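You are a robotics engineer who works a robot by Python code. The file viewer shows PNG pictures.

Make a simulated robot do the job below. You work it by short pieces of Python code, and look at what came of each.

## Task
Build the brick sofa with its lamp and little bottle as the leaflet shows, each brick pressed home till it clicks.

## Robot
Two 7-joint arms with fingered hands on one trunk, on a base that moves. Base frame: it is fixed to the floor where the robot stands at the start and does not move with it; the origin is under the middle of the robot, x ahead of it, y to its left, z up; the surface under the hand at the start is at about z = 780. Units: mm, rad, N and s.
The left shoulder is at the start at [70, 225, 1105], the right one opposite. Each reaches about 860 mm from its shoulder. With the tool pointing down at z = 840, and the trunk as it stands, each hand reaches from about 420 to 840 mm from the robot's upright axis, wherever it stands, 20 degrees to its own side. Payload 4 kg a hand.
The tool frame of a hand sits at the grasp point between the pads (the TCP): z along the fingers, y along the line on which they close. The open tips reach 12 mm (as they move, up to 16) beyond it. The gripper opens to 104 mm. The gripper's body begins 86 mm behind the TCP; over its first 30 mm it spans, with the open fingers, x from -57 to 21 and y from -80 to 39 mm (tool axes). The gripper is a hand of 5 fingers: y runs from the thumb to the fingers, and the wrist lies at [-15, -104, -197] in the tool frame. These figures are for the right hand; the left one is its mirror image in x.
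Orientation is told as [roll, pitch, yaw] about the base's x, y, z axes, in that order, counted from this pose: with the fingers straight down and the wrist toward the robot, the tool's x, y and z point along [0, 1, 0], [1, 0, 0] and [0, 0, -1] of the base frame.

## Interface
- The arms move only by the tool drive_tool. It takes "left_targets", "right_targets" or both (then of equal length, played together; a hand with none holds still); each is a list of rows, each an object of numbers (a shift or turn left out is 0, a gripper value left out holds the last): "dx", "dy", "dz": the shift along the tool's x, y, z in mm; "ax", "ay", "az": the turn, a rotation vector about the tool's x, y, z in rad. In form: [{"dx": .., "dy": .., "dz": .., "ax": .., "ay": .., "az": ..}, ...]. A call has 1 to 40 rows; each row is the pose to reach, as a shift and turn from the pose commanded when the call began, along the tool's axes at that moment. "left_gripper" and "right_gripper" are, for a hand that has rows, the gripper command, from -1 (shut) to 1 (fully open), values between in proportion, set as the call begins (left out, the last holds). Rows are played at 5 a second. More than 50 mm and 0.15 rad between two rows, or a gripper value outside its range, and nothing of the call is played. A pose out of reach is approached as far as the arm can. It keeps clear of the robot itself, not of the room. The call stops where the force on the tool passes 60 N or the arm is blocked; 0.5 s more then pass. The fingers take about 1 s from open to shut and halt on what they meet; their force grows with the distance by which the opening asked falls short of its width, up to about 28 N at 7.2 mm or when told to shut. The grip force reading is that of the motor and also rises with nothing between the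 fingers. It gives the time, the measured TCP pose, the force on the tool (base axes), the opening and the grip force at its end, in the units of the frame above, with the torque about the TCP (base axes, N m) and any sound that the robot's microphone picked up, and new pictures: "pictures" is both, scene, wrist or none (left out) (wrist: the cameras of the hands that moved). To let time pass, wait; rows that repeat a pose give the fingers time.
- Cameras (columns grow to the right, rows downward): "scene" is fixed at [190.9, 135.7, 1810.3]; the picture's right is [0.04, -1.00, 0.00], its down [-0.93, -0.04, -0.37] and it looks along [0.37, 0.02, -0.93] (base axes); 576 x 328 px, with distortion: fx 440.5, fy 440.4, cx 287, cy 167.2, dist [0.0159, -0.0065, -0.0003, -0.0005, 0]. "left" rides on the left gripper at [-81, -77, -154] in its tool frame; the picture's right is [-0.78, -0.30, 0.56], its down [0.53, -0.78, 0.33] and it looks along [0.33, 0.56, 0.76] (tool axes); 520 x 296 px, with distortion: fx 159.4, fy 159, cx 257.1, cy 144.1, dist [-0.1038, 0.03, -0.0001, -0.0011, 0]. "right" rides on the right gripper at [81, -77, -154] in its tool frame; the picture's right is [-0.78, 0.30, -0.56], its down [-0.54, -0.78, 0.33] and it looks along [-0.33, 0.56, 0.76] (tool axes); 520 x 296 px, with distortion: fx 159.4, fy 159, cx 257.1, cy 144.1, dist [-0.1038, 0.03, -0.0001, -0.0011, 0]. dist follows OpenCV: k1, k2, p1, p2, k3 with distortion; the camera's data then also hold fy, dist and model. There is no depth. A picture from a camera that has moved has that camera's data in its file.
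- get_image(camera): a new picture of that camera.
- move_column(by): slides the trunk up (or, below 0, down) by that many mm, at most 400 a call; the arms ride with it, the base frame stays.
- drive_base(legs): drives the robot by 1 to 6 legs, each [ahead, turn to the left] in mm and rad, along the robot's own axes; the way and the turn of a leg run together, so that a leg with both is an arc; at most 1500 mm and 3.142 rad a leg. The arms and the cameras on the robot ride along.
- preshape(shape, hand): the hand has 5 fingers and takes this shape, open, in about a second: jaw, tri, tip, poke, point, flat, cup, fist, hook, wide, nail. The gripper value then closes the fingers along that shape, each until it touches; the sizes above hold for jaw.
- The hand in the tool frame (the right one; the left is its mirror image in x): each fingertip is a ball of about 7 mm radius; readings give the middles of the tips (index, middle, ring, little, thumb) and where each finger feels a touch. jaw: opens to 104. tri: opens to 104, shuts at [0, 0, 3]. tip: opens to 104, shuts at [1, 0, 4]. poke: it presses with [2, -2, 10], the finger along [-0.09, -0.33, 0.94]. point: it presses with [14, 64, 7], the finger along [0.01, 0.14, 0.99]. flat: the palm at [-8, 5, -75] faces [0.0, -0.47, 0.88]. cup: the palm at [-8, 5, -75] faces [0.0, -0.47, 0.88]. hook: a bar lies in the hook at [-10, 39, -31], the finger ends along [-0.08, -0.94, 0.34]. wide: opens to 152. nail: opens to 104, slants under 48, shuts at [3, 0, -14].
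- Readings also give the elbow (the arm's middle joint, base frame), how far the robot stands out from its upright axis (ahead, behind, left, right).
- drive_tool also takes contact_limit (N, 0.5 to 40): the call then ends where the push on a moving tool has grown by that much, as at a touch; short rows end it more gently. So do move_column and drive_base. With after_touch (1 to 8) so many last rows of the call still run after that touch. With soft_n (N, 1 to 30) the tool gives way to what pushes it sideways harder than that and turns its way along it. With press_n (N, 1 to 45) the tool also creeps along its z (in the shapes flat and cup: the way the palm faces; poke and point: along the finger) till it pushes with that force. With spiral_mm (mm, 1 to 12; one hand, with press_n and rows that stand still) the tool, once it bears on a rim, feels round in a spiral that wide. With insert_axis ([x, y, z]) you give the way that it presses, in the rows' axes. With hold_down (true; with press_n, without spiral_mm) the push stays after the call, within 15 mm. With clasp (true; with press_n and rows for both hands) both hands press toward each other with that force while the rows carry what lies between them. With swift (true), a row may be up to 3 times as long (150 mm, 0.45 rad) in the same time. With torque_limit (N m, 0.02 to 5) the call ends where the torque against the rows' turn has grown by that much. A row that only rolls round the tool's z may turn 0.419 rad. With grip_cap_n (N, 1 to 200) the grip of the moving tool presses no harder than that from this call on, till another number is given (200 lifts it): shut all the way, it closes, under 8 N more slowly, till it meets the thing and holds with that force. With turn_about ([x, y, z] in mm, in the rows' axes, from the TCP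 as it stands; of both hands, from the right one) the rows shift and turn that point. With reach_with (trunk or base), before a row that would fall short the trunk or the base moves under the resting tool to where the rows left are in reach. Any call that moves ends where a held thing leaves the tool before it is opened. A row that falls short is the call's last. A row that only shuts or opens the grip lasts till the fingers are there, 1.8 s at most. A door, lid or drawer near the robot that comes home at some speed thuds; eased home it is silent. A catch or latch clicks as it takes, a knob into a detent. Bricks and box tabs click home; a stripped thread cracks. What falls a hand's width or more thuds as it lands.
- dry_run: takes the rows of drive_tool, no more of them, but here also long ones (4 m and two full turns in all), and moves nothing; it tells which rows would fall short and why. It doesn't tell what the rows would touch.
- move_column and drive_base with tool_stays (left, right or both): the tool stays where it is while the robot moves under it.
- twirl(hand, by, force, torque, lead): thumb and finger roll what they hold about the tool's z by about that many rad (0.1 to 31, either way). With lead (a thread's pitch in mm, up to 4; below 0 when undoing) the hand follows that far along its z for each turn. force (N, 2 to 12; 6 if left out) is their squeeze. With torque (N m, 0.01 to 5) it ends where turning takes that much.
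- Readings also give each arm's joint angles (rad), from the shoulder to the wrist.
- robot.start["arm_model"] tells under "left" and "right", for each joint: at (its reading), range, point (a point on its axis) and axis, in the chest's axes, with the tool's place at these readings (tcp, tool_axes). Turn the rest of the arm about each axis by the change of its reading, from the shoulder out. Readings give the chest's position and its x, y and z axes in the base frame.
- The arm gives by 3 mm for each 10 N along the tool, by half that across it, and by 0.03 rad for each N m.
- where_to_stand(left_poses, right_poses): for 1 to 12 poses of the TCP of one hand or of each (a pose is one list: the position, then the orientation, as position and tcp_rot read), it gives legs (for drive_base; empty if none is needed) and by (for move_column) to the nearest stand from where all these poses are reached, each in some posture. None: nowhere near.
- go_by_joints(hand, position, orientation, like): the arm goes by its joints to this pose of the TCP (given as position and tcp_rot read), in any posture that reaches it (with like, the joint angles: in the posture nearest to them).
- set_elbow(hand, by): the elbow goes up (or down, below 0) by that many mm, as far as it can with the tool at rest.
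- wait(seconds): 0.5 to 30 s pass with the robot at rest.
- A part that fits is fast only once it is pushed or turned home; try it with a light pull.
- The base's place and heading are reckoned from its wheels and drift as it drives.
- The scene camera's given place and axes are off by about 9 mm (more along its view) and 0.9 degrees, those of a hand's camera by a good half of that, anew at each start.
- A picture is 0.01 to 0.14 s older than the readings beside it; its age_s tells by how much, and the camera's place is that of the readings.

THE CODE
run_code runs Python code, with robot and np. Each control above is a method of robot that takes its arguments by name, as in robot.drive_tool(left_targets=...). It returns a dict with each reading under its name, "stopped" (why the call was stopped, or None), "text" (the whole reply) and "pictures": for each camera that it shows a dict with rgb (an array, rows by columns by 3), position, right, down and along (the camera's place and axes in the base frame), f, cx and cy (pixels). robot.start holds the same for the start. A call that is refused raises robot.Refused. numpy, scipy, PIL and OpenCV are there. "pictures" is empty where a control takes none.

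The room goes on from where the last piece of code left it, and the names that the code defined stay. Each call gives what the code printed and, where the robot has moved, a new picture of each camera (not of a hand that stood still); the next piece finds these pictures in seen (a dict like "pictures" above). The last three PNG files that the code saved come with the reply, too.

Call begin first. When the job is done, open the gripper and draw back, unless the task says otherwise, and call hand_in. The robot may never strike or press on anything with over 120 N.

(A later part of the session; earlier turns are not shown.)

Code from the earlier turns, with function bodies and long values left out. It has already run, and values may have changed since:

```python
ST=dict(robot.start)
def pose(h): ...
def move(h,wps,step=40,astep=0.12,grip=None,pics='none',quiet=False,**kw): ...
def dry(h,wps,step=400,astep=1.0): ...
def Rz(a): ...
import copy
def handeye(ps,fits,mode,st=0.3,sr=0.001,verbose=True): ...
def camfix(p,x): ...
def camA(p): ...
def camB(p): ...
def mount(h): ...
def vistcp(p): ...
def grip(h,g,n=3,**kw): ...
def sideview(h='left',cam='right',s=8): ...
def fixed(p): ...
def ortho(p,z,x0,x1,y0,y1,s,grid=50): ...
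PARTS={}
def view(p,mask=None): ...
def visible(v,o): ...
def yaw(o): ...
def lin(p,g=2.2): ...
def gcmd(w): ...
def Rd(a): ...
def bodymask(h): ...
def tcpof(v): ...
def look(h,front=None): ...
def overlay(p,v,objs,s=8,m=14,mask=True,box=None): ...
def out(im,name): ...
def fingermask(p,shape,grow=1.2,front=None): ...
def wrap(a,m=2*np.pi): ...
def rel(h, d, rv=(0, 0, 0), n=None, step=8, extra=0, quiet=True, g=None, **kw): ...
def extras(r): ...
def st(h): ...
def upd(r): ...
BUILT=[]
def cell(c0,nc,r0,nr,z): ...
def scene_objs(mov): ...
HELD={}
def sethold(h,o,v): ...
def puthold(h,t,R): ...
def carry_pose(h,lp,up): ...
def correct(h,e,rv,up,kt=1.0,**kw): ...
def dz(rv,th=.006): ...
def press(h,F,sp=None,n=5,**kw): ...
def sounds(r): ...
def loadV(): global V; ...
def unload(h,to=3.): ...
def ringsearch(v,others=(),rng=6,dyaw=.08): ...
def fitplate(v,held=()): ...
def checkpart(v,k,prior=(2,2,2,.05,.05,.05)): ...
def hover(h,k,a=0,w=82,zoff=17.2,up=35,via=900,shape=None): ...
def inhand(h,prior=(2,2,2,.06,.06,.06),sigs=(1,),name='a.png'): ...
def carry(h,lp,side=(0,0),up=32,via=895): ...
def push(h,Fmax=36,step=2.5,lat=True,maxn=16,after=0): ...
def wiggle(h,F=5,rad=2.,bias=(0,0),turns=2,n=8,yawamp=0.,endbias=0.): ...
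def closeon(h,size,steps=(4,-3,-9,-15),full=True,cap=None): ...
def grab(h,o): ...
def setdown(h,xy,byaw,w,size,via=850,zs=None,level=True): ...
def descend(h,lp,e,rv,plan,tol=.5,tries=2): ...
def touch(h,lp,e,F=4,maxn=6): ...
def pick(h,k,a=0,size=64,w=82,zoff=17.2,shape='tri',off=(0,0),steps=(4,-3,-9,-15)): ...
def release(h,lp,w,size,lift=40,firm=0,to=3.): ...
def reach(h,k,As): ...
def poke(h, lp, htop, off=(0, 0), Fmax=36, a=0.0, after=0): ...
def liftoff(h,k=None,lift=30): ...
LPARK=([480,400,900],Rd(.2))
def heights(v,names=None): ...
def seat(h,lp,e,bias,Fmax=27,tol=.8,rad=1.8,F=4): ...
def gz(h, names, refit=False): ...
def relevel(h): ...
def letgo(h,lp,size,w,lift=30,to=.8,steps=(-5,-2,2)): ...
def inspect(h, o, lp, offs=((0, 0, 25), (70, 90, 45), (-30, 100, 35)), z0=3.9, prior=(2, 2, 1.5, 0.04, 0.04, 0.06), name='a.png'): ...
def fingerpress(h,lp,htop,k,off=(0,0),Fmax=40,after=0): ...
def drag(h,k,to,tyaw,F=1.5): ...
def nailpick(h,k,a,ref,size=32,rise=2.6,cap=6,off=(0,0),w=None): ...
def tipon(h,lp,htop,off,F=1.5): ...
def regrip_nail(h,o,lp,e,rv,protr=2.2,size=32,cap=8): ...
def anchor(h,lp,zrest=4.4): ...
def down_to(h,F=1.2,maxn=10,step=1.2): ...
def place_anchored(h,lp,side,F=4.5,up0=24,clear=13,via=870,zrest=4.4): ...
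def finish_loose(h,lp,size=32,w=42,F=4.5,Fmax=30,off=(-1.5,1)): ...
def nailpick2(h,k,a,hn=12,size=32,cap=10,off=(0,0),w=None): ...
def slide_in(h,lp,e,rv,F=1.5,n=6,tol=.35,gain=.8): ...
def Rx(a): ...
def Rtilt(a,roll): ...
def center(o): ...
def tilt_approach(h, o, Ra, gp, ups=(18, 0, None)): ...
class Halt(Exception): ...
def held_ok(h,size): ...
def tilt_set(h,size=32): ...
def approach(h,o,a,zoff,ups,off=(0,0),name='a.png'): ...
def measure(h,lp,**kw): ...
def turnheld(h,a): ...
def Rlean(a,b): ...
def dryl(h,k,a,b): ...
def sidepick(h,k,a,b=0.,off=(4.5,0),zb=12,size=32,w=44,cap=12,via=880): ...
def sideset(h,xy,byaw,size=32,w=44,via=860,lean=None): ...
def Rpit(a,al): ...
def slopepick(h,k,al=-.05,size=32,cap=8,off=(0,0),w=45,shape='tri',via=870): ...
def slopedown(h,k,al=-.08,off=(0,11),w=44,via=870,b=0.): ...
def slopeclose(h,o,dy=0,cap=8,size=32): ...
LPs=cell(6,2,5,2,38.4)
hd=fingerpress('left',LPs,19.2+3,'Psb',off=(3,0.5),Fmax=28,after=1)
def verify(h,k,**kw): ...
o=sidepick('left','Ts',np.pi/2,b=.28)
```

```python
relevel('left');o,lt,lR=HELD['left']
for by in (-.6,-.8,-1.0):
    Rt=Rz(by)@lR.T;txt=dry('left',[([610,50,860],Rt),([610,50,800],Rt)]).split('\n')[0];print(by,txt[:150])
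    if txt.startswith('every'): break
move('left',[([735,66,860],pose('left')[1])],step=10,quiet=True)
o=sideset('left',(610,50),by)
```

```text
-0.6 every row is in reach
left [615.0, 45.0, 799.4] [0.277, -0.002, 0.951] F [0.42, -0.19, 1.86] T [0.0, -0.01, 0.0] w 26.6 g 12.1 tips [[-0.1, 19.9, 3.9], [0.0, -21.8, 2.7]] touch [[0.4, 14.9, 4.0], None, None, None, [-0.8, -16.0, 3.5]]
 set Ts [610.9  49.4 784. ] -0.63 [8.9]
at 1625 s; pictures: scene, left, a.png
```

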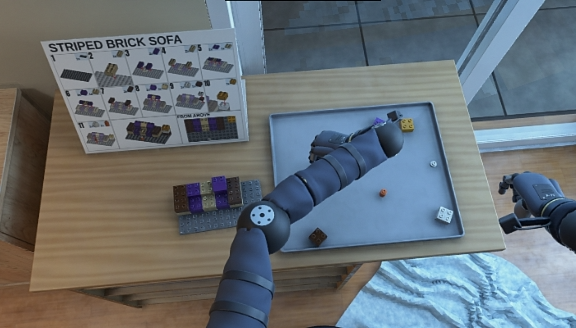

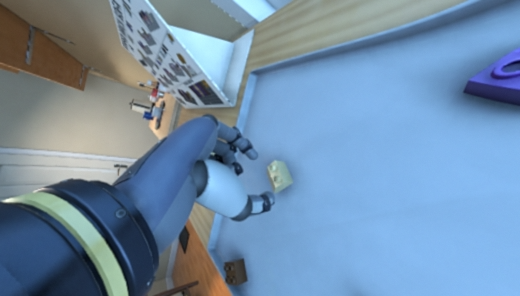

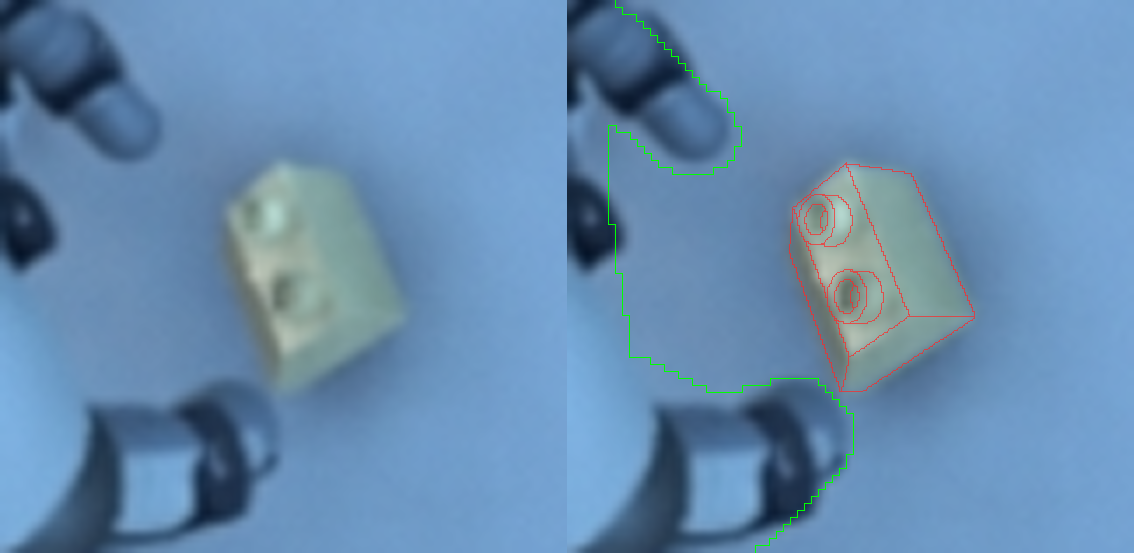

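```python
o=slopedown('left','Ts',off=(0,10))
tc=ST.get('left_touch')
t,R=pose('left');v,p=look('left',o);t,R=tcpof(v);q=o['R'].T@(t-o['t']);print(q,tc)
if q[2]<-3.3 and (tc is None or tc[1] is None): slopeclose('left',o,dy=float(np.clip(10.5-q[1],-1.5,1.5)))
```

```text
left p=[616.9  57.6 825. ] rot=[0.003, -0.081, -0.632] F=[-0.3, 1.1, 0.2] w=43.3 g=0.1 stop=None
 part [611.65  47.76 784.  ] -0.624 [11.7] move [  1.27  -1.65 -19.51]
 part [613.26  47.96 784.  ] -0.622 [11.] move [  0.21   0.85 -15.86]
 part [610.83  47.9  784.  ] -0.638 [9.4] move [-0.02 -1.65  1.87]
left [618.8, 55.6, 778.6] [0.001, -0.078, -0.622] F [-0.11, 0.27, 1.94] T [0.06, 0.06, 0.0] w 43.7 g 0.0 tips [[-1.7, 29.1, -14.2], [0.4, -30.0, -15.3]] touch [None, None, None, None, [3.0, -31.8, -7.5]]
tcp in part [ 1.39 11.48 -5.76]
[ 1.39 11.84 -5.7 ] [None, None, None, None, [3.3, -31.8, -6.6]]
left [617.9, 56.3, 781.1] [0.001, -0.078, -0.622] F [-0.02, 0.27, -0.04] T [-0.01, 0.0, -0.02] w 43.5 g 0.1 tips [[-1.7, 29.1, -14.2], [-1.1, -30.0, -15.2]] touch None
[0.03, -0.29, 0.01] None
[0.06, -0.18, -0.16] None
[-0.31, 0.12, 0.73] [[-2.6, 16.3, -14.2], None, None, None, [-0.5, -16.1, -11.1]]
left [617.9, 56.4, 781.4] [0.001, -0.078, -0.622] F [0.22, 0.17, 1.19] T [0.03, 0.02, 0.02] w 28.1 g 8.3 tips [[-1.8, 21.0, -13.7], [-2.1, -21.8, -14.4]] touch [[-1.2, 16.1, -13.2], None, None, None, [-0.5, -15.4, -9.4]]
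grab [-9.41  1.54 -2.99]
 inhand [-9.95  0.48 -3.08] world tilt [-618.  -21.   27.] [10.4]
left [619.0, 55.4, 787.0] [0.001, -0.078, -0.622] F [-0.15, -0.15, 0.05] T [0.0, 0.01, 0.0] w 27.8 g 7.8 tips [[-1.8, 21.0, -13.7], [-2.1, -21.8, -14.4]] touch [[-0.6, 16.1, -12.8], None, None, None, [0.3, -16.9, -7.9]]
at 1651 s; pictures: scene, left, a.png
```

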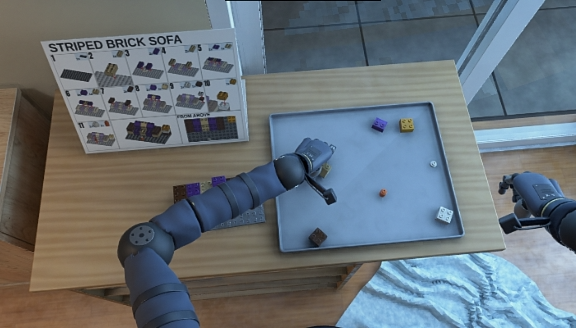

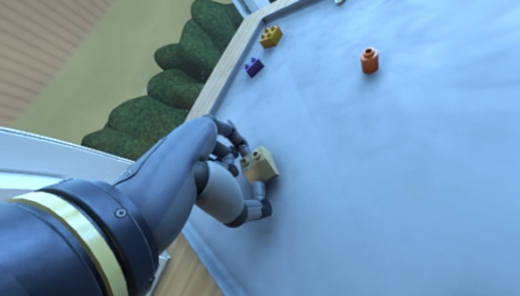

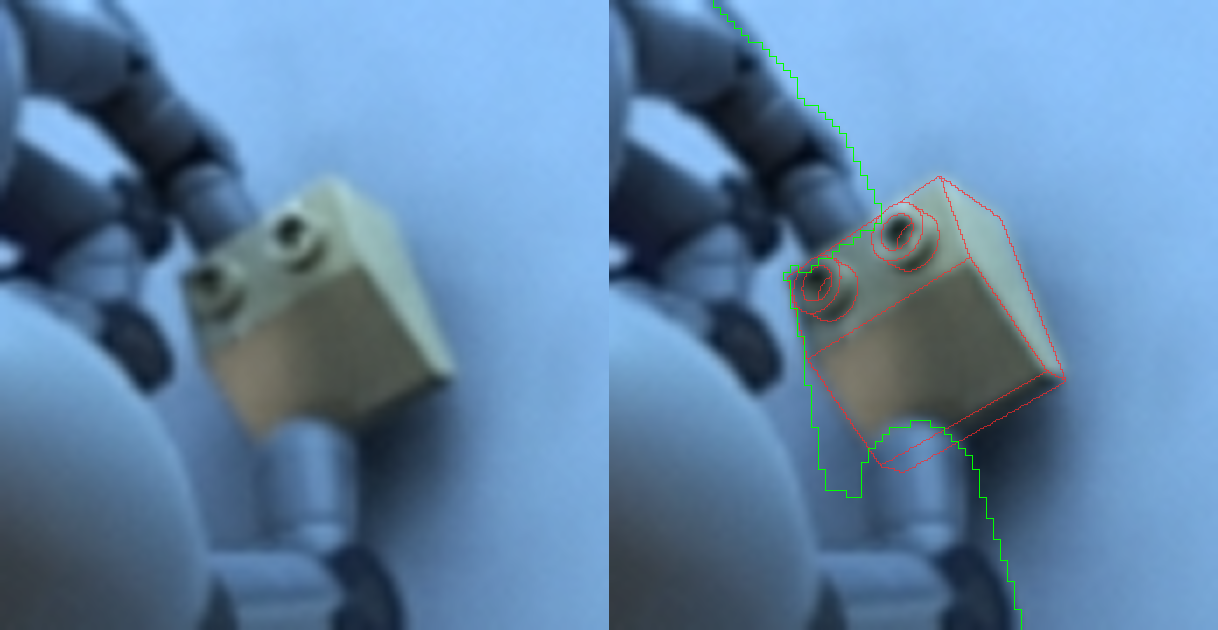

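```python
LPs=cell(4,2,5,2,38.4);BIAS=np.array([.2,.4,0])
e,rv=place_anchored('left',LPs,(-1.,3.8),up0=31,clear=14,via=890)
```

```text
pl [510.6 297.8 780.2] 0.182 [7.7 7.4] inh [-10.    0.8  -3.1] ERR [ 0.29  2.35 31.48] rot [  6.  13. -27.] F [-0.   0.5 -0.2]
 pl [511.2 298.9 780.9] 0.18 [8.1 7.4] inh [-10.    1.   -3.1] ERR [-1.21  3.79 13.48] rot [ 16.  -9. -11.] F [ 0.3  0.2 -0.2]
 pl [511.6 298.5 780.4] 0.18 [8.1 7. ] inh [-9.8  0.8 -3.1] ERR [-1.24  4.27  7.78] rot [ 50. -18.  16.] F [-0.1 -0.1  0. ]
 pl [511.5 298.6 780.2] 0.18 [7.2 5.7] inh [-9.4  1.4 -3.1] ERR [-0.24  4.51  2.84] rot [ 22. -28.  21.] F [-0.   0.5  2.3]
 anchored by 1.56 ERR [-1.18  3.79  4.4 ] [ 22. -28.  20.] inh [-10.16   0.52  -4.71]
 pl [510.  299.  780.3] 0.179 [8.  5.9] inh [-10.3   0.3  -4.7] ERR [-0.53  2.57  4.16] rot [-18. -11.  23.] F [-1.3  0.8  2.9]
 pl [511.  297.5 781.4] 0.178 [8.  6.6] inh [-11.1   0.1  -4.7] ERR [-0.28  0.97  4.4 ] rot [-66. -22.  18.] F [-0.6 -0.2  0.8]
 pl [512.1 297.  780.8] 0.176 [7.8 6.3] inh [-11.4   0.2  -4.7] ERR [-0.26  0.61  4.48] rot [-81. -33.  -5.] F [-0.5 -0.1  0.2]
 pl [512.1 297.1 780.8] 0.176 [7.5 5.9] inh [-11.5   0.5  -4.7] ERR [-0.03  0.85  4.39] rot [-99. -52.  35.] F [-0.1  0.4  2.5]
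 pl [512.2 296.3 780.9] 0.175 [6.9 5.7] inh [-12.3   0.5  -4.8] ERR [-0.18  0.52  4.76] rot [-112.  -74.   30.] F [0.3 0.3 0.6]
 pl [512.6 296.4 781.1] 0.176 [8.3 6.7] inh [-12.3   0.7  -4.7] ERR [0.13 0.27 4.2 ] rot [-100.  -72.    7.] F [-0.2 -0.6 -0.2]
left [545.5, 339.1, 825.4] [-0.029, -0.064, 0.136] F [-0.22, -0.61, -0.23] T [-0.01, -0.02, 0.01] w 27.0 g 8.0 tips [[-1.7, 20.9, -14.5], [-3.5, -21.7, -14.8]] touch [[1.2, 15.3, -11.4], None, None, None, [-0.8, -17.1, -7.4]]
at 1672 s; pictures: scene, left, a.png
```

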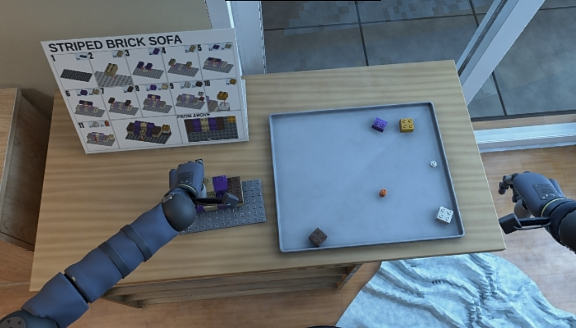

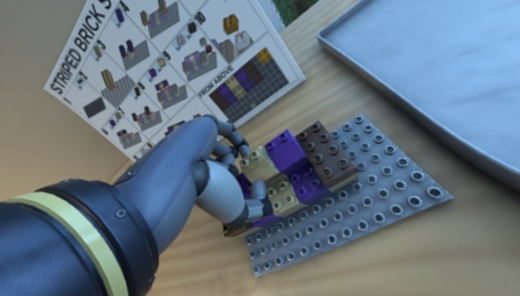

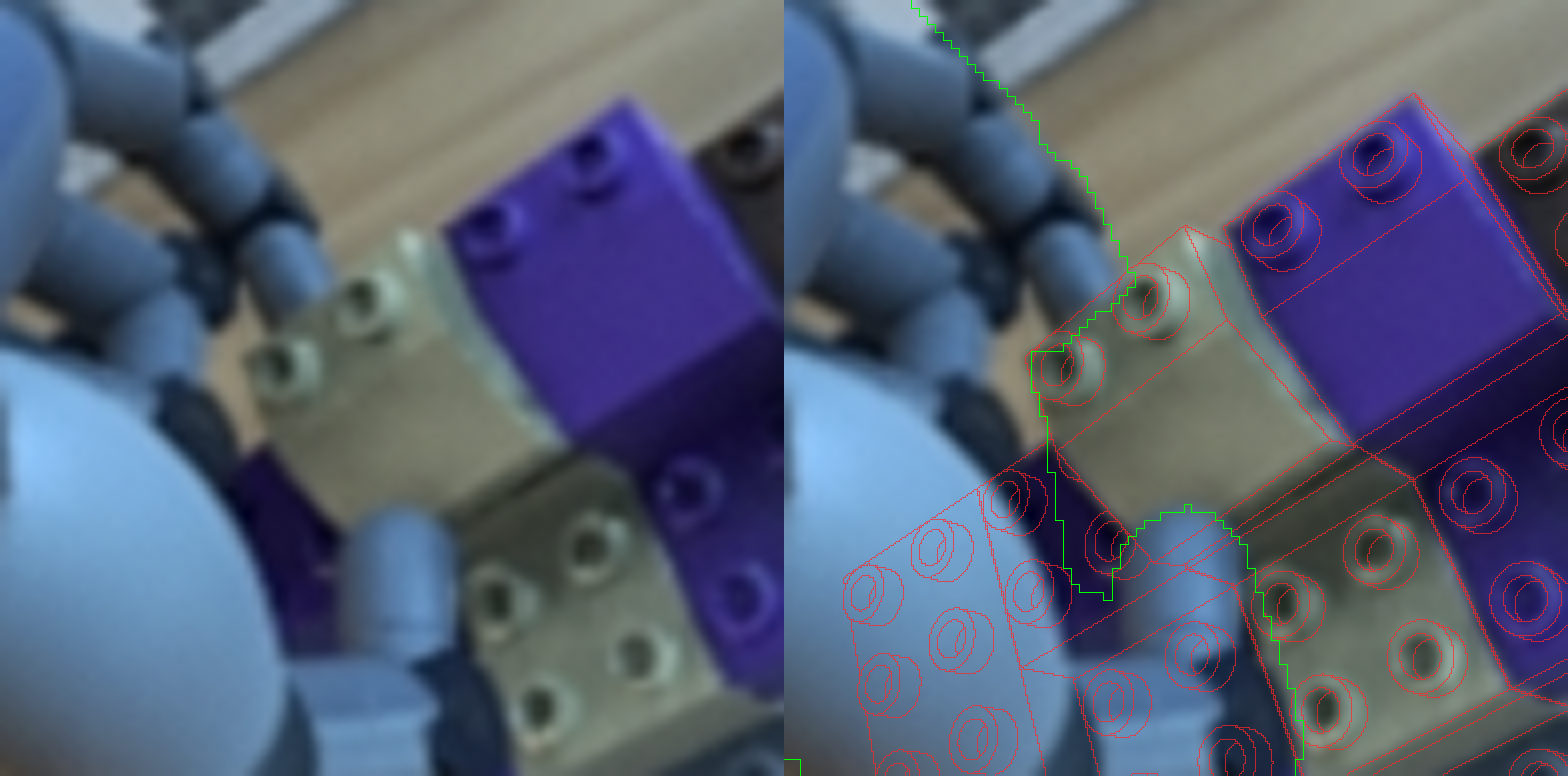

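```python
o=letgo('left',LPs,32,43,lift=32,to=1.2)
e,rv=inspect('left',o,LPs)
```

```text
unloaded [545.5, 339.1, 825.4] [0.0, -0.3, 0.8] [-0.01, -0.02, 0.01]
left [545.7, 339.2, 825.2] [-0.029, -0.064, 0.136] F [-0.19, 0.17, 0.19] T [-0.01, -0.02, -0.02] w 42.9 g 0.0 tips [[-0.8, 29.0, -14.7], [-1.4, -29.0, -15.0]] touch None
 inspect Ts ERR [ 0.11 -0.25  4.78] rot [-105. -109.   -8.] [6.9 8.  6.9] sd [0.03 0.03 0.12]
at 1684 s; pictures: scene, left, a.png
```

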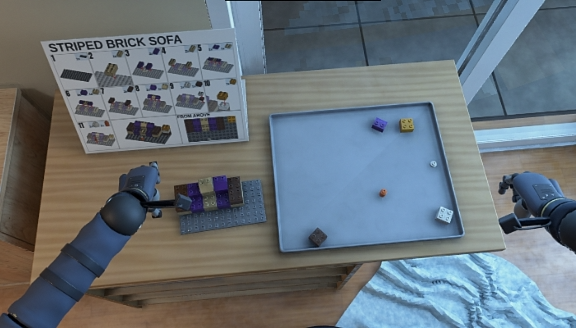

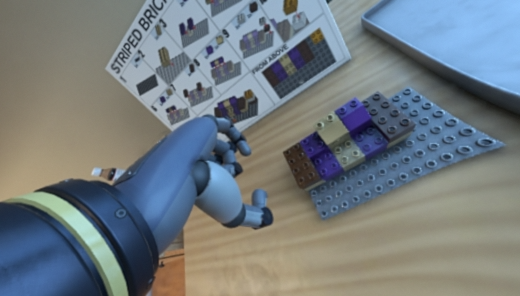

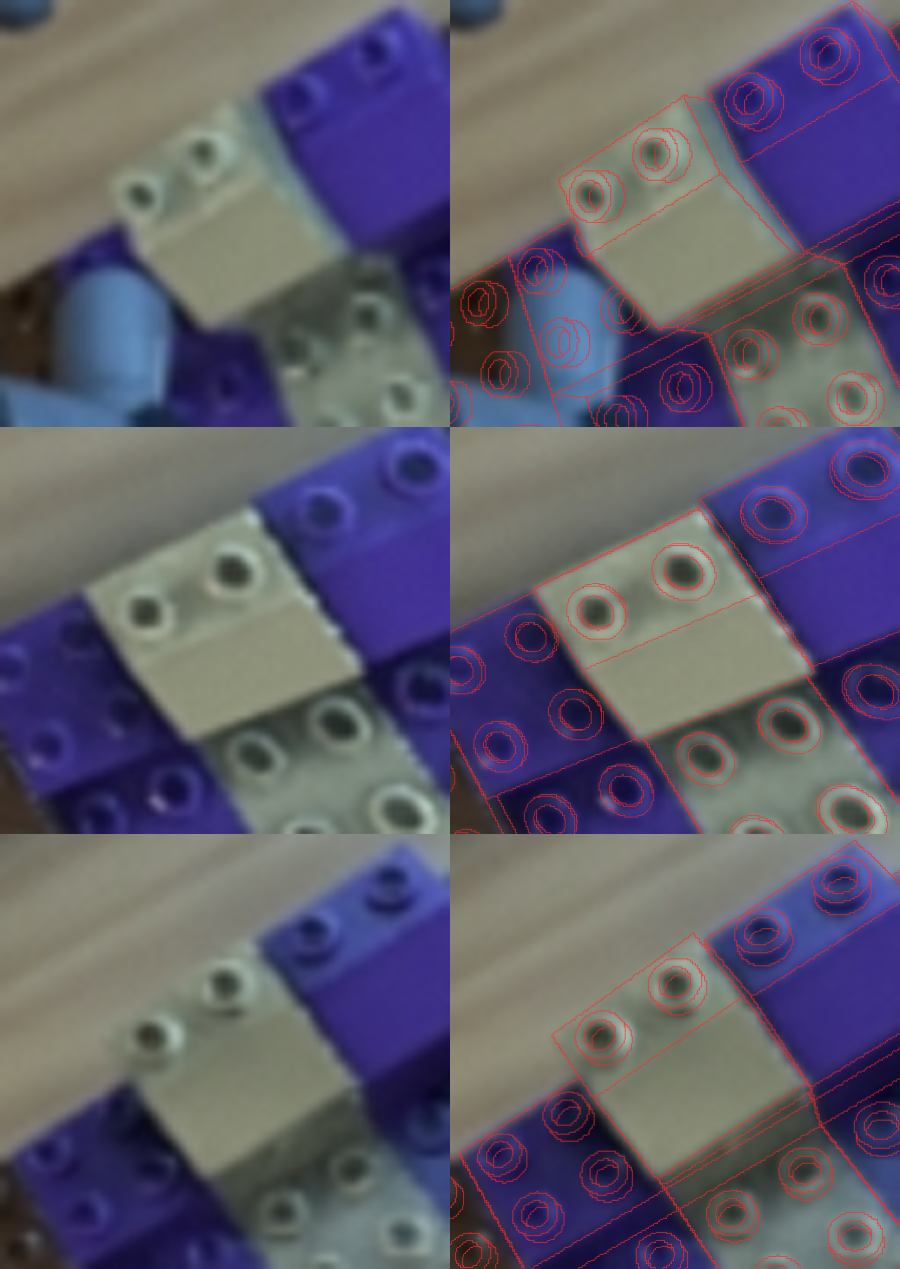

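```python
BUILT.append((o,LPs))
hd=fingerpress('left',LPs,19.2+4,'Ts',off=(2.5,0.3),Fmax=6,after=0);print(hd)
e,rv=verify('left','Ts')
```

```text
tip off [-0.07  0.03 -0.87]
left [548.2, 331.1, 857.3] [0.003, -0.001, 0.18] F None T [-0.01, 0.03, 0.0] w 0.2 g 0.0 tips [[-3.3, -1.9, 2.5], [-5.1, -4.2, -41.1]] touch [[-5.2, 2.8, 10.0], None, None, None, None]
push z/F 858.8/5 856.8/9 heard: None F [0.27, 0.57, 8.6] T [-0.05, -0.08, 0.03]
left [548.3, 330.3, 856.8] [0.001, -0.008, 0.179] F [0.27, 0.57, 8.6] T [-0.05, -0.08, 0.03] w 0.2 g 0.0 tips [[-1.9, 1.2, 2.0], [-5.6, -3.2, -41.1]] touch [[-5.0, 5.1, 10.6], None, None, None, None]
unloaded [547.8, 329.0, 857.9] [-0.7, -1.3, 2.3] [-0.04, -0.04, -0.03]
 plate [511.97 297.08 781.82] 0.174
 check Ts [0.32 0.61 0.58] [ 12. 143.  -6.] [6.9] sd [0.31 0.46 1.02]
None
 inspect Ts ERR [ 0.27 -0.03  2.63] rot [ 14. 110.  -1.] [7.4 7.8 6.4] sd [0.04 0.02 0.1 ]
at 1701 s; pictures: scene, left, b.png, a.png
```

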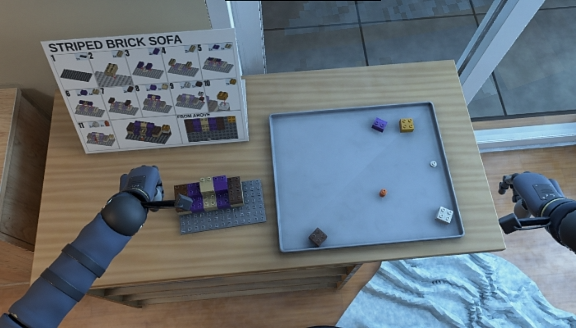

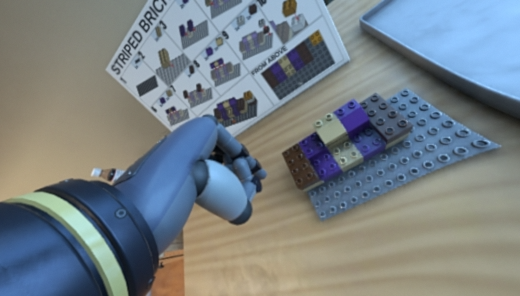

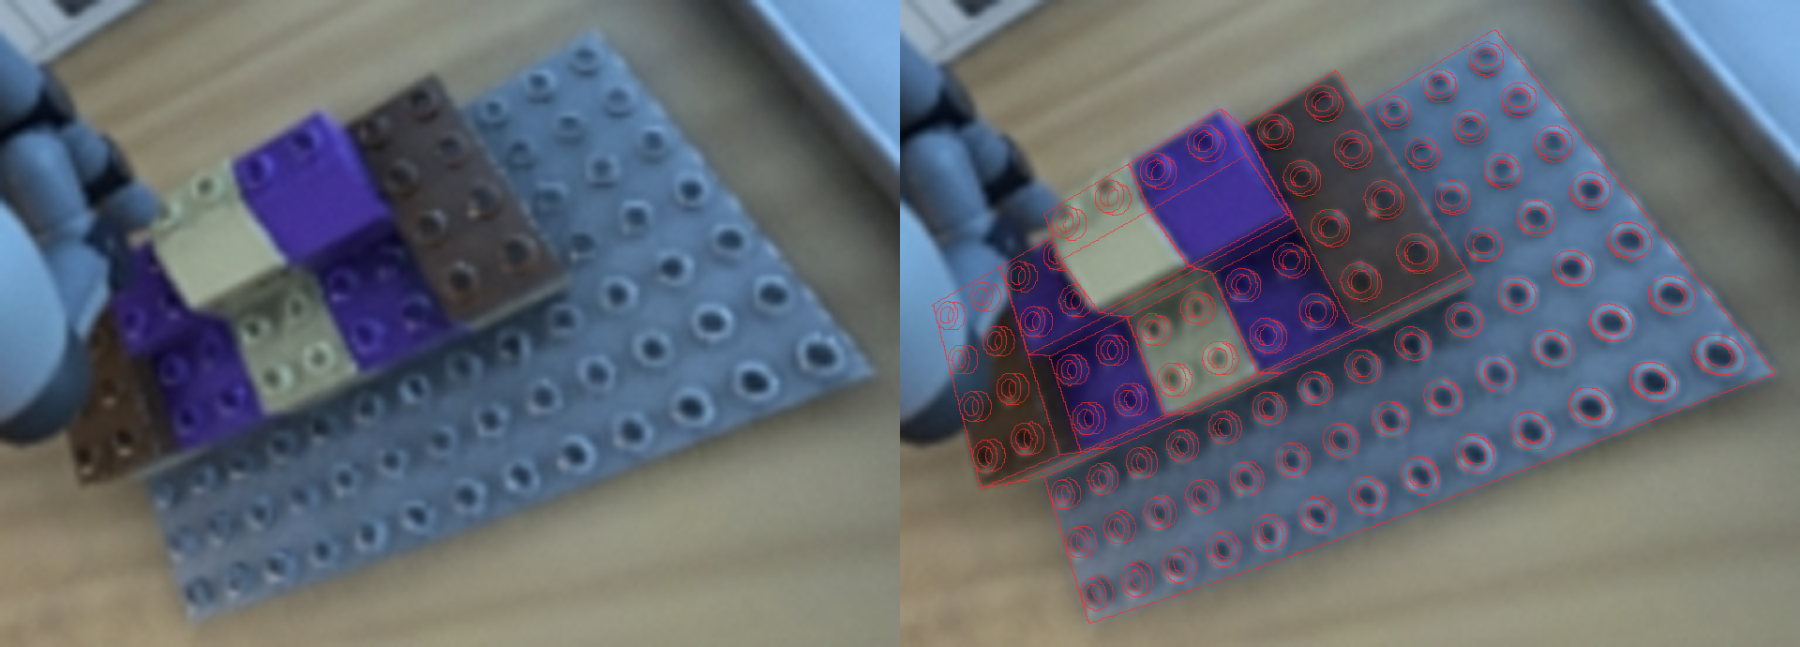

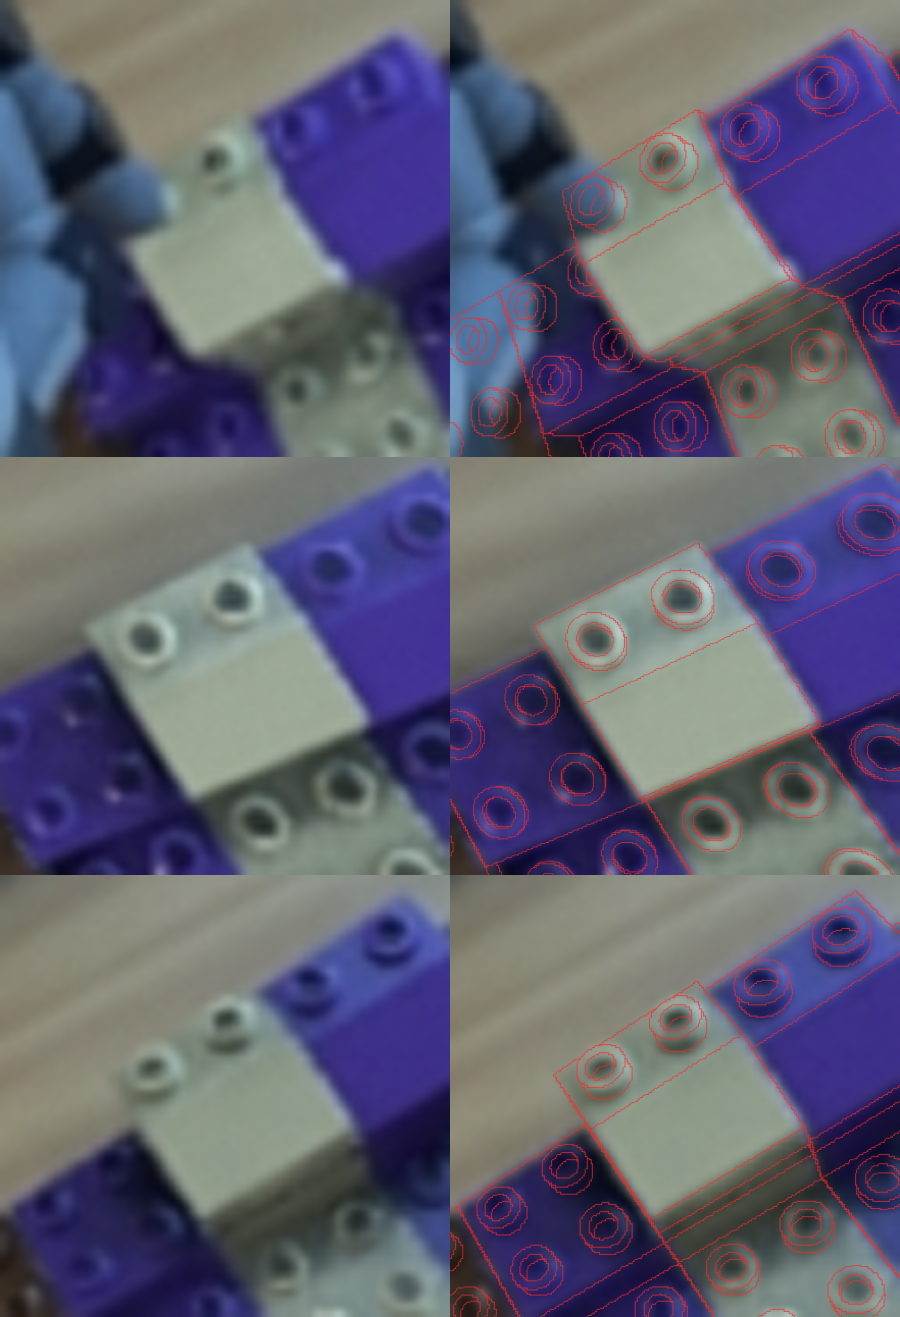

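```python
hd=fingerpress('left',LPs,19.2+3,'Ts',off=(1.5,0.3),Fmax=30,after=1);print(hd)
e,rv=verify('left','Ts',offs=((10,30,30),(70,90,45),(-30,100,35)))
```

```text
tip off [-1.04 -0.53 -0.97]
left [549.1, 329.2, 856.4] [0.001, -0.003, 0.176] F None T [0.01, -0.05, -0.03] w 0.2 g 0.0 tips [[-2.3, 0.4, 2.7], [-5.6, -3.2, -41.1]] touch None
push z/F 855.8/3 855.9/8 855.6/11 855.4/14 856.0/17 853.4/19* 853.7/22 heard: click F [0.8, 2.59, 21.9] T [-0.13, -0.04, 0.05]
left [550.8, 331.0, 853.7] [-0.007, -0.024, 0.18] F [0.8, 2.59, 21.9] T [-0.13, -0.04, 0.05] w 0.2 g 0.0 tips [[-3.3, -3.6, 1.4], [-5.6, -3.2, -41.1]] touch [[-4.8, 1.0, 7.8], None, None, None, None]
unloaded [547.7, 331.1, 847.6] [-0.9, -0.4, 1.5] [-0.05, 0.05, -0.02]
 plate [510.64 295.96 781.11] 0.177
 check Ts [ 0.25  0.28 -0.48] [-15.  41.  -6.] [7.] sd [0.31 0.46 0.98]
click
 inspect Ts ERR [ 0.3  -0.18  0.48] rot [-0. -6. -5.] [6.6 7.5 6. ] sd [0.03 0.02 0.11]
at 1722 s; pictures: scene, left, b.png, a.png
```

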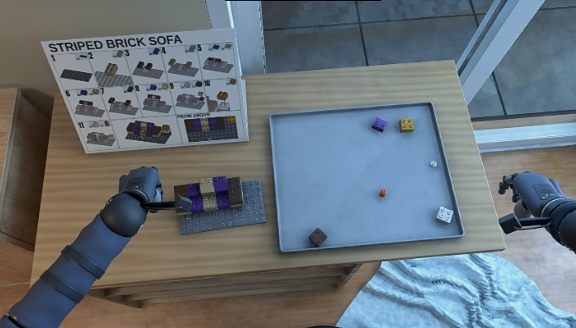

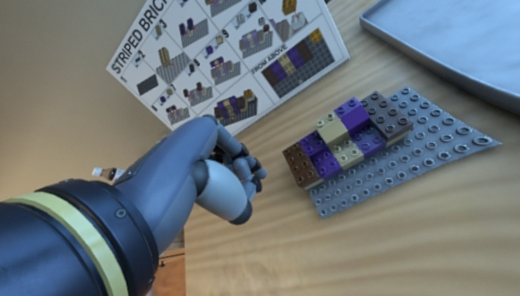

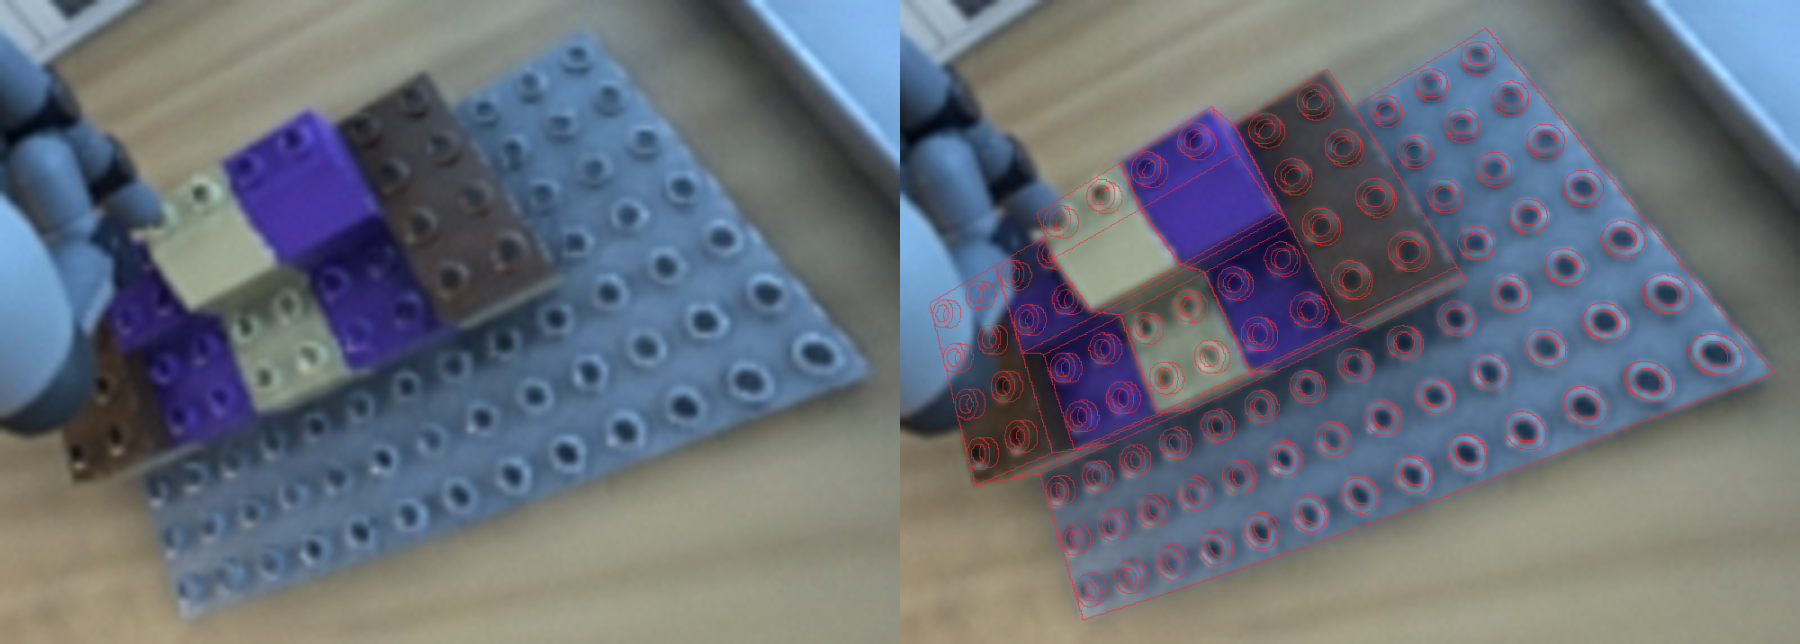

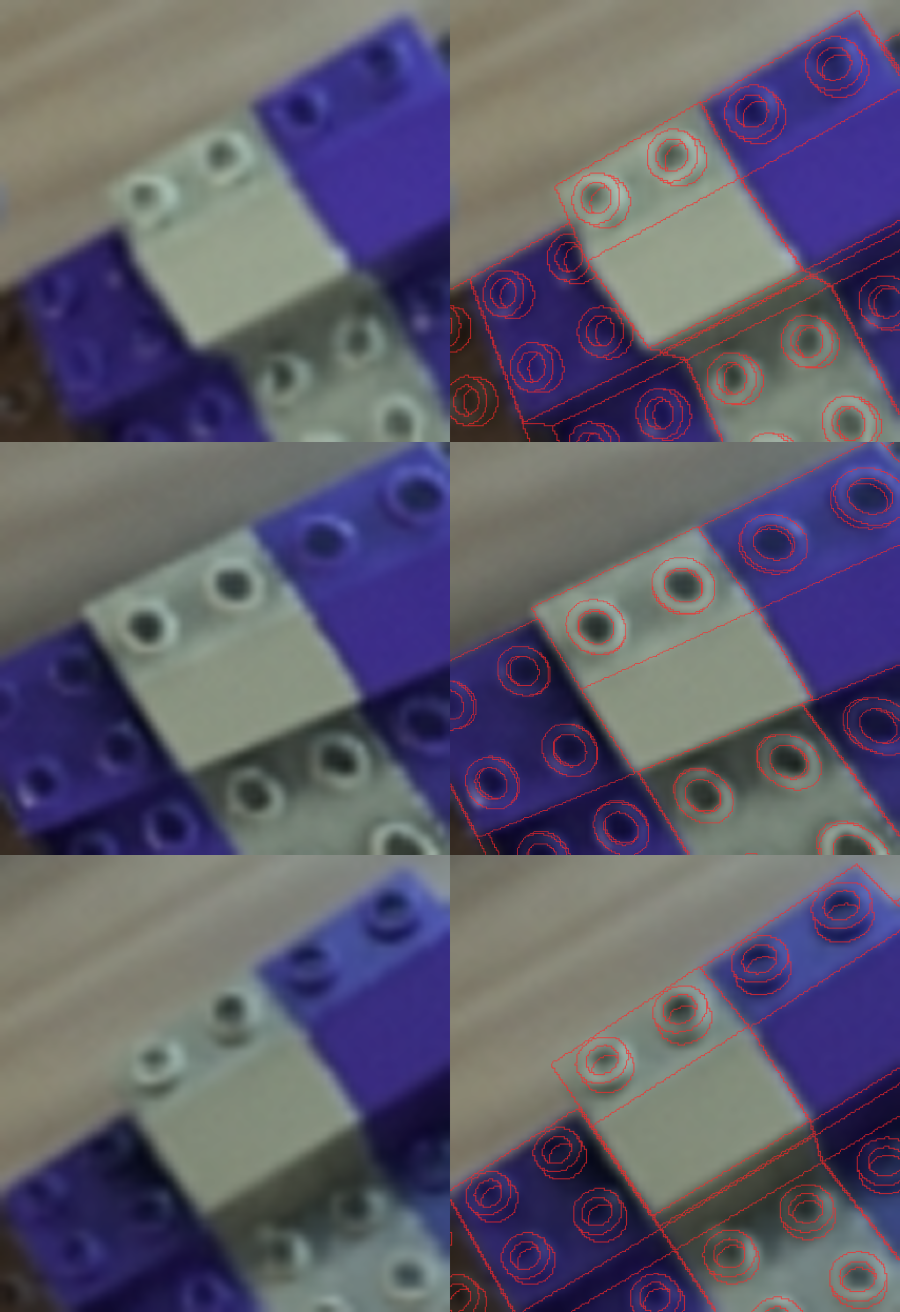

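```python
print(LPARK)
move('left',[([500,420,930],Rd(.3))],quiet=True)
o=PARTS['Psa']
for xy,hy in (((610,30),-.65),((610,0),-.65),((620,-20),-.8),((610,30),-.3),((630,-20),-.5)):
    R1=Rlean(1.14,-.7);R2=Rlean(hy,-.7)
    print(xy,hy,dry('right',[([746,-102,880],R1),([746,-102,800],R1),([746,-102,860],R1),([xy[0],xy[1],860],R2),([xy[0],xy[1],800],R2)]).split('\n')[0][:230])
for xy,hy in (((610,30),.92),((610,0),.92),((620,-20),.77),((610,30),1.27)):
    print('L',xy,hy,dry('left',[([xy[0],xy[1],870],Rd(hy)),([xy[0],xy[1],779],Rd(hy))]).split('\n')[0][:200])
```

```text
([480, 400, 900], array([[-0.2 ,  0.98,  0.  ],
       [ 0.98,  0.2 ,  0.  ],
       [ 0.  ,  0.  , -1.  ]]))
(610, 30) -0.65 right hand would fall short: row 6, 7 (row 6: the arm is stretched; short by 42.0 mm and 0.401 rad; no clear posture reaches the last pose from here; it does with the base 200.0 mm ahead and 0.0 to the left; it does with the tool 
(610, 0) -0.65 right hand would fall short: row 6, 7 (row 6: the arm is stretched; short by 24.0 mm and 0.262 rad; no clear posture reaches the last pose from here; it does with the base 100.0 mm ahead and 0.0 to the left and the trunk moved by 
(620, -20) -0.8 right hand would fall short: row 6, 7 (row 6: the arm would meet the robot's body; short by 30.0 mm and 0.384 rad; no clear posture reaches the last pose from here; it does with the base 100.0 mm ahead and 0.0 to the left and the 
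(610, 30) -0.3 right hand would fall short: row 6, 7 (row 6: the arm would meet the robot's body; short by 10.0 mm and 0.07 rad; no clear posture reaches the last pose from here; it does with the base 100.0 mm ahead and 0.0 to the left; it does 
(630, -20) -0.5 right hand would fall short: row 6, 7 (row 6: the arm would meet the robot's body; short by 9.0 mm and 0.105 rad; no clear posture reaches the last pose from here; it does with the base 100.0 mm ahead and 0.0 to the left; it does 
L (610, 30) 0.92 every row is in reach
L (610, 0) 0.92 every row is in reach
L (620, -20) 0.77 every row is in reach
L (610, 30) 1.27 every row is in reach
at 1723 s; pictures: scene, left
```

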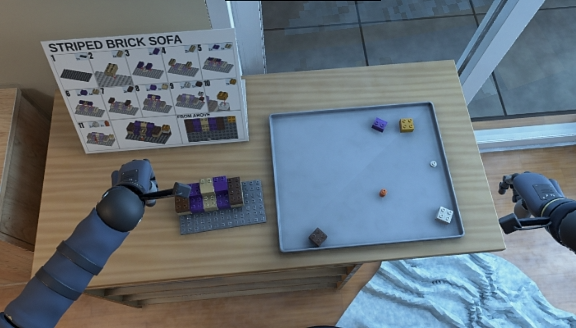

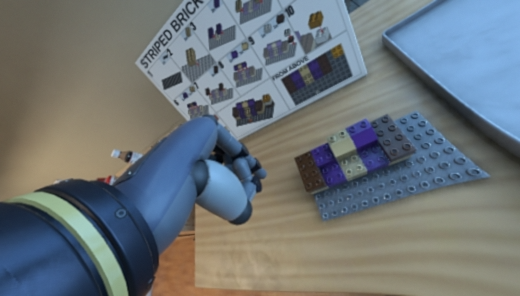

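```python
R1=Rlean(1.14,-.7);R2=Rlean(.25,-.7)
txt=dry('right',[([746,-102,880],R1),([746,-102,800],R1),([746,-102,860],R1),([650,-30,860],R2),([650,-30,800],R2)]).split('\n')[0];print(txt[:200])
if txt.startswith('every'): o=sidepick('right','Psa',-np.pi/2,b=-.7,via=890)
```

```text
every row is in reach
right p=[ 740.1 -101.3  837.1] rot=[-0.7, 0.001, 1.143] F=[0.2, -0.6, 0.2] w=43.5 g=0.1 stop=None
 part [ 746.1  -103.03  784.  ] 2.688 [8.5] move [  0.87   0.48 -19.58]
 part [ 745.69 -102.57  784.  ] 2.682 [10.2] move [  1.8   -0.64 -21.12]
 part [ 746.14 -103.38  784.  ] 2.694 [8.1] move [-1.54  0.2   1.  ]
right [742.2, -100.2, 798.9] [-0.698, -0.002, 1.109] F [0.02, -0.15, 0.17] T [0.03, 0.0, 0.0] w 28.1 g 12.0 tips [[1.2, 19.3, 4.3], [-0.5, -21.8, 3.1]] touch [[1.2, 14.8, 4.6], None, None, None, [0.3, -17.4, 3.4]]
 inhand [ 6.79  1.8  16.3 ] world tilt [2715. -102.  -18.] [9.7]
right [741.4, -100.4, 824.7] [-0.698, -0.002, 1.109] F [0.24, -0.12, -0.39] T [0.01, 0.02, -0.01] w 27.9 g 11.5 tips [[1.2, 19.3, 4.3], [0.7, -22.0, 2.7]] touch [[0.8, 14.9, 3.6], None, None, None, [1.8, -15.2, 2.4]]
at 1741 s; pictures: scene, right, a.png
```

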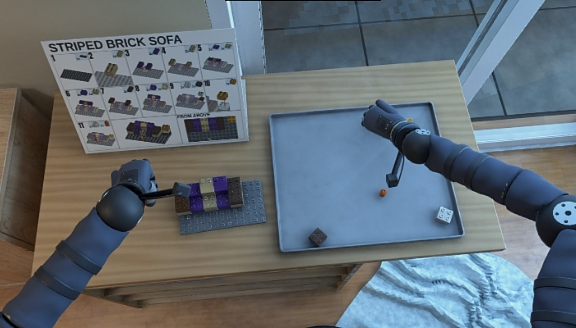

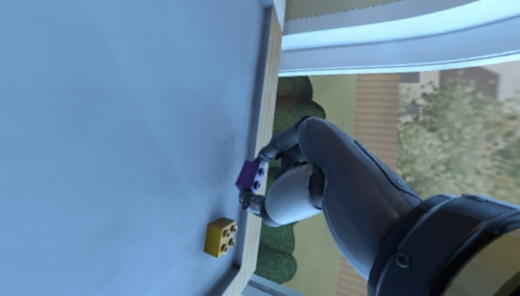

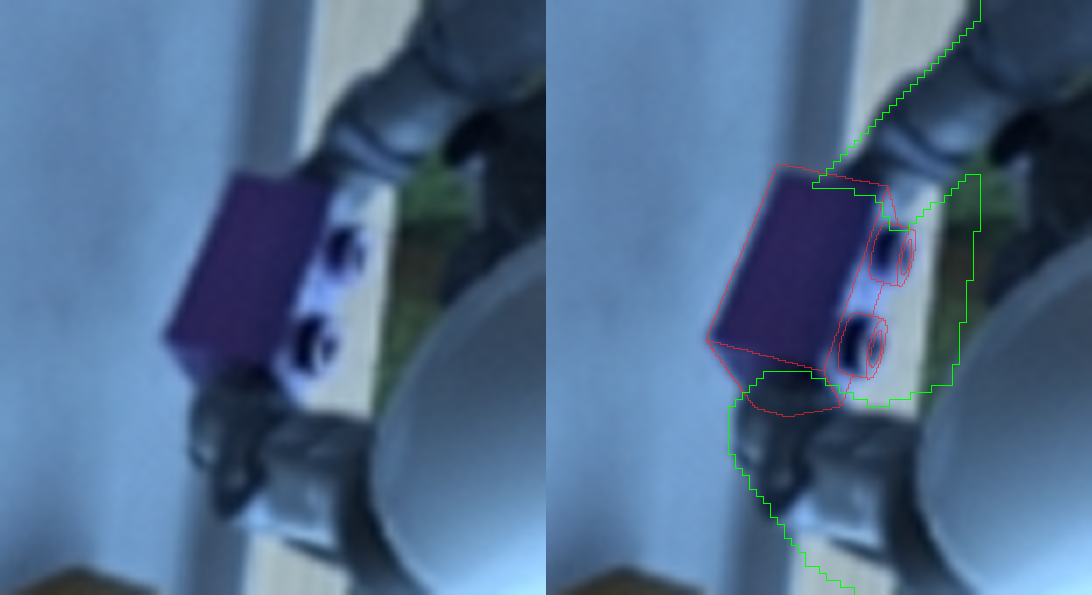

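```python
relevel('right')
o=sideset('right',(650,-30),1.84)
```

```text
right [646.7, -27.1, 797.5] [-0.697, -0.004, 0.233] F [-0.12, -0.58, 1.83] T [0.02, -0.02, -0.02] w 25.9 g 11.9 tips [[-0.1, 18.9, 4.0], [-0.9, -21.8, 2.9]] touch [[0.2, 15.5, 4.1], None, None, None, [0.9, -16.9, 3.3]]
 set Psa [647.87 -32.78 784.  ] 1.795 [12.]
at 1758 s; pictures: scene, right, a.png
```

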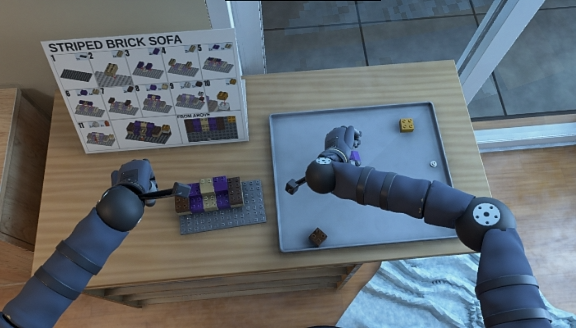

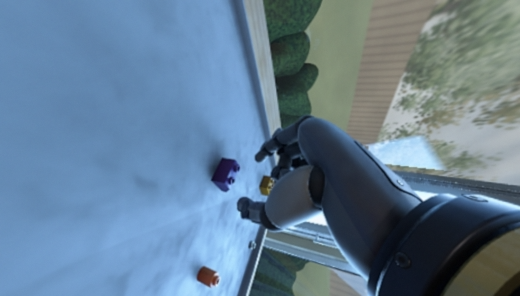

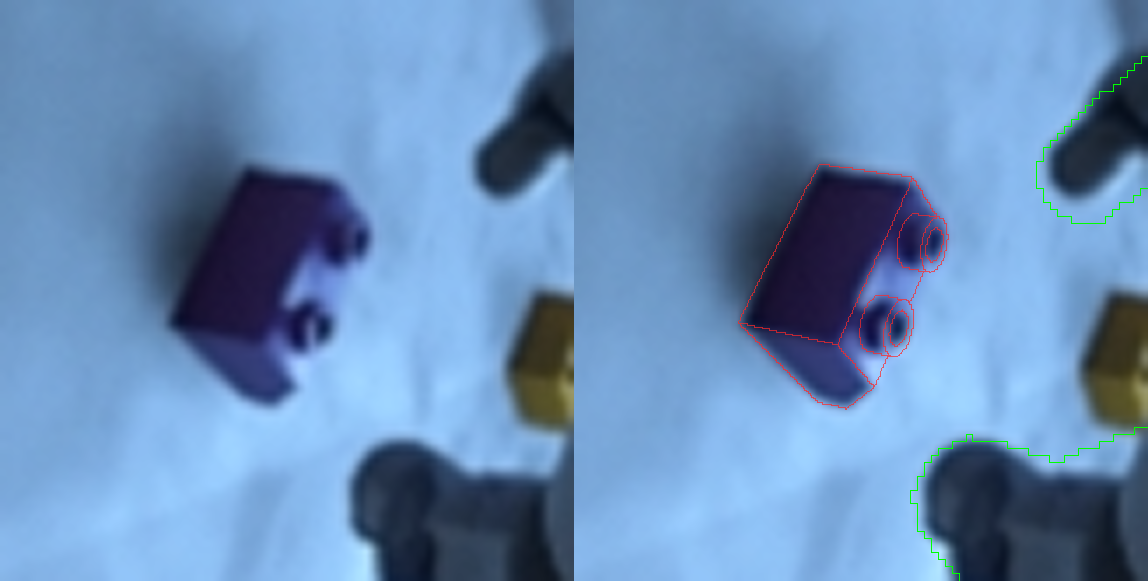

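```python
p0,R0_=pose('right');move('right',[([p0[0],p0[1],885],R0_)],step=15,quiet=True)
o=sidepick('right','G22',0,off=(0,0),zb=12,via=885)
relevel('right')
o=sideset('right',(660,-140),-.45)
```

```text
right p=[ 743.5 -171.2  836.9] rot=[-0.005, 0.0, 0.071] F=[0.1, 0.3, 0.3] w=43.3 g=0.0 stop=None
 part [ 742.71 -172.13  784.  ] 0.057 [7.] move [ -0.73  -1.17 -18.49]
 part [ 743.   -172.27  784.  ] 0.056 [7.2] move [  0.06  -0.01 -21.17]
 part [ 743.06 -171.83  784.  ] 0.055 [6.] move [-0.24 -0.5  -0.22]
right [743.6, -171.8, 799.3] [-0.004, -0.001, 0.061] F [-0.07, 0.13, 0.38] T [0.0, -0.01, 0.0] w 27.5 g 12.5 tips [[0.4, 20.4, 3.7], [0.0, -21.1, 2.7]] touch [[-0.4, 15.6, 3.6], None, None, None, [0.5, -15.5, 3.1]]
 inhand [-0.89  1.02 15.52] world tilt [47. 30. -4.] [5.3]
right [744.2, -171.6, 824.5] [-0.004, -0.001, 0.061] F [-0.2, -0.39, 0.27] T [-0.03, 0.01, 0.01] w 27.5 g 12.0 tips [[0.4, 20.4, 3.7], [0.0, -21.1, 2.7]] touch [[-0.1, 15.7, 4.0], None, None, None, [-0.1, -14.7, 2.6]]
right [659.0, -138.0, 797.6] [0.0, -0.001, -0.436] F [0.0, -0.47, 1.13] T [-0.01, -0.03, 0.0] w 26.8 g 11.4 tips [[1.1, 20.1, 4.3], [0.4, -21.5, 3.0]] touch [[1.3, 16.3, 4.1], None, None, None, [-0.3, -16.0, 3.0]]
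 set G22 [ 660.02 -139.12  784.  ] -0.443 [8.5]
at 1792 s; pictures: scene, right, a.png
```

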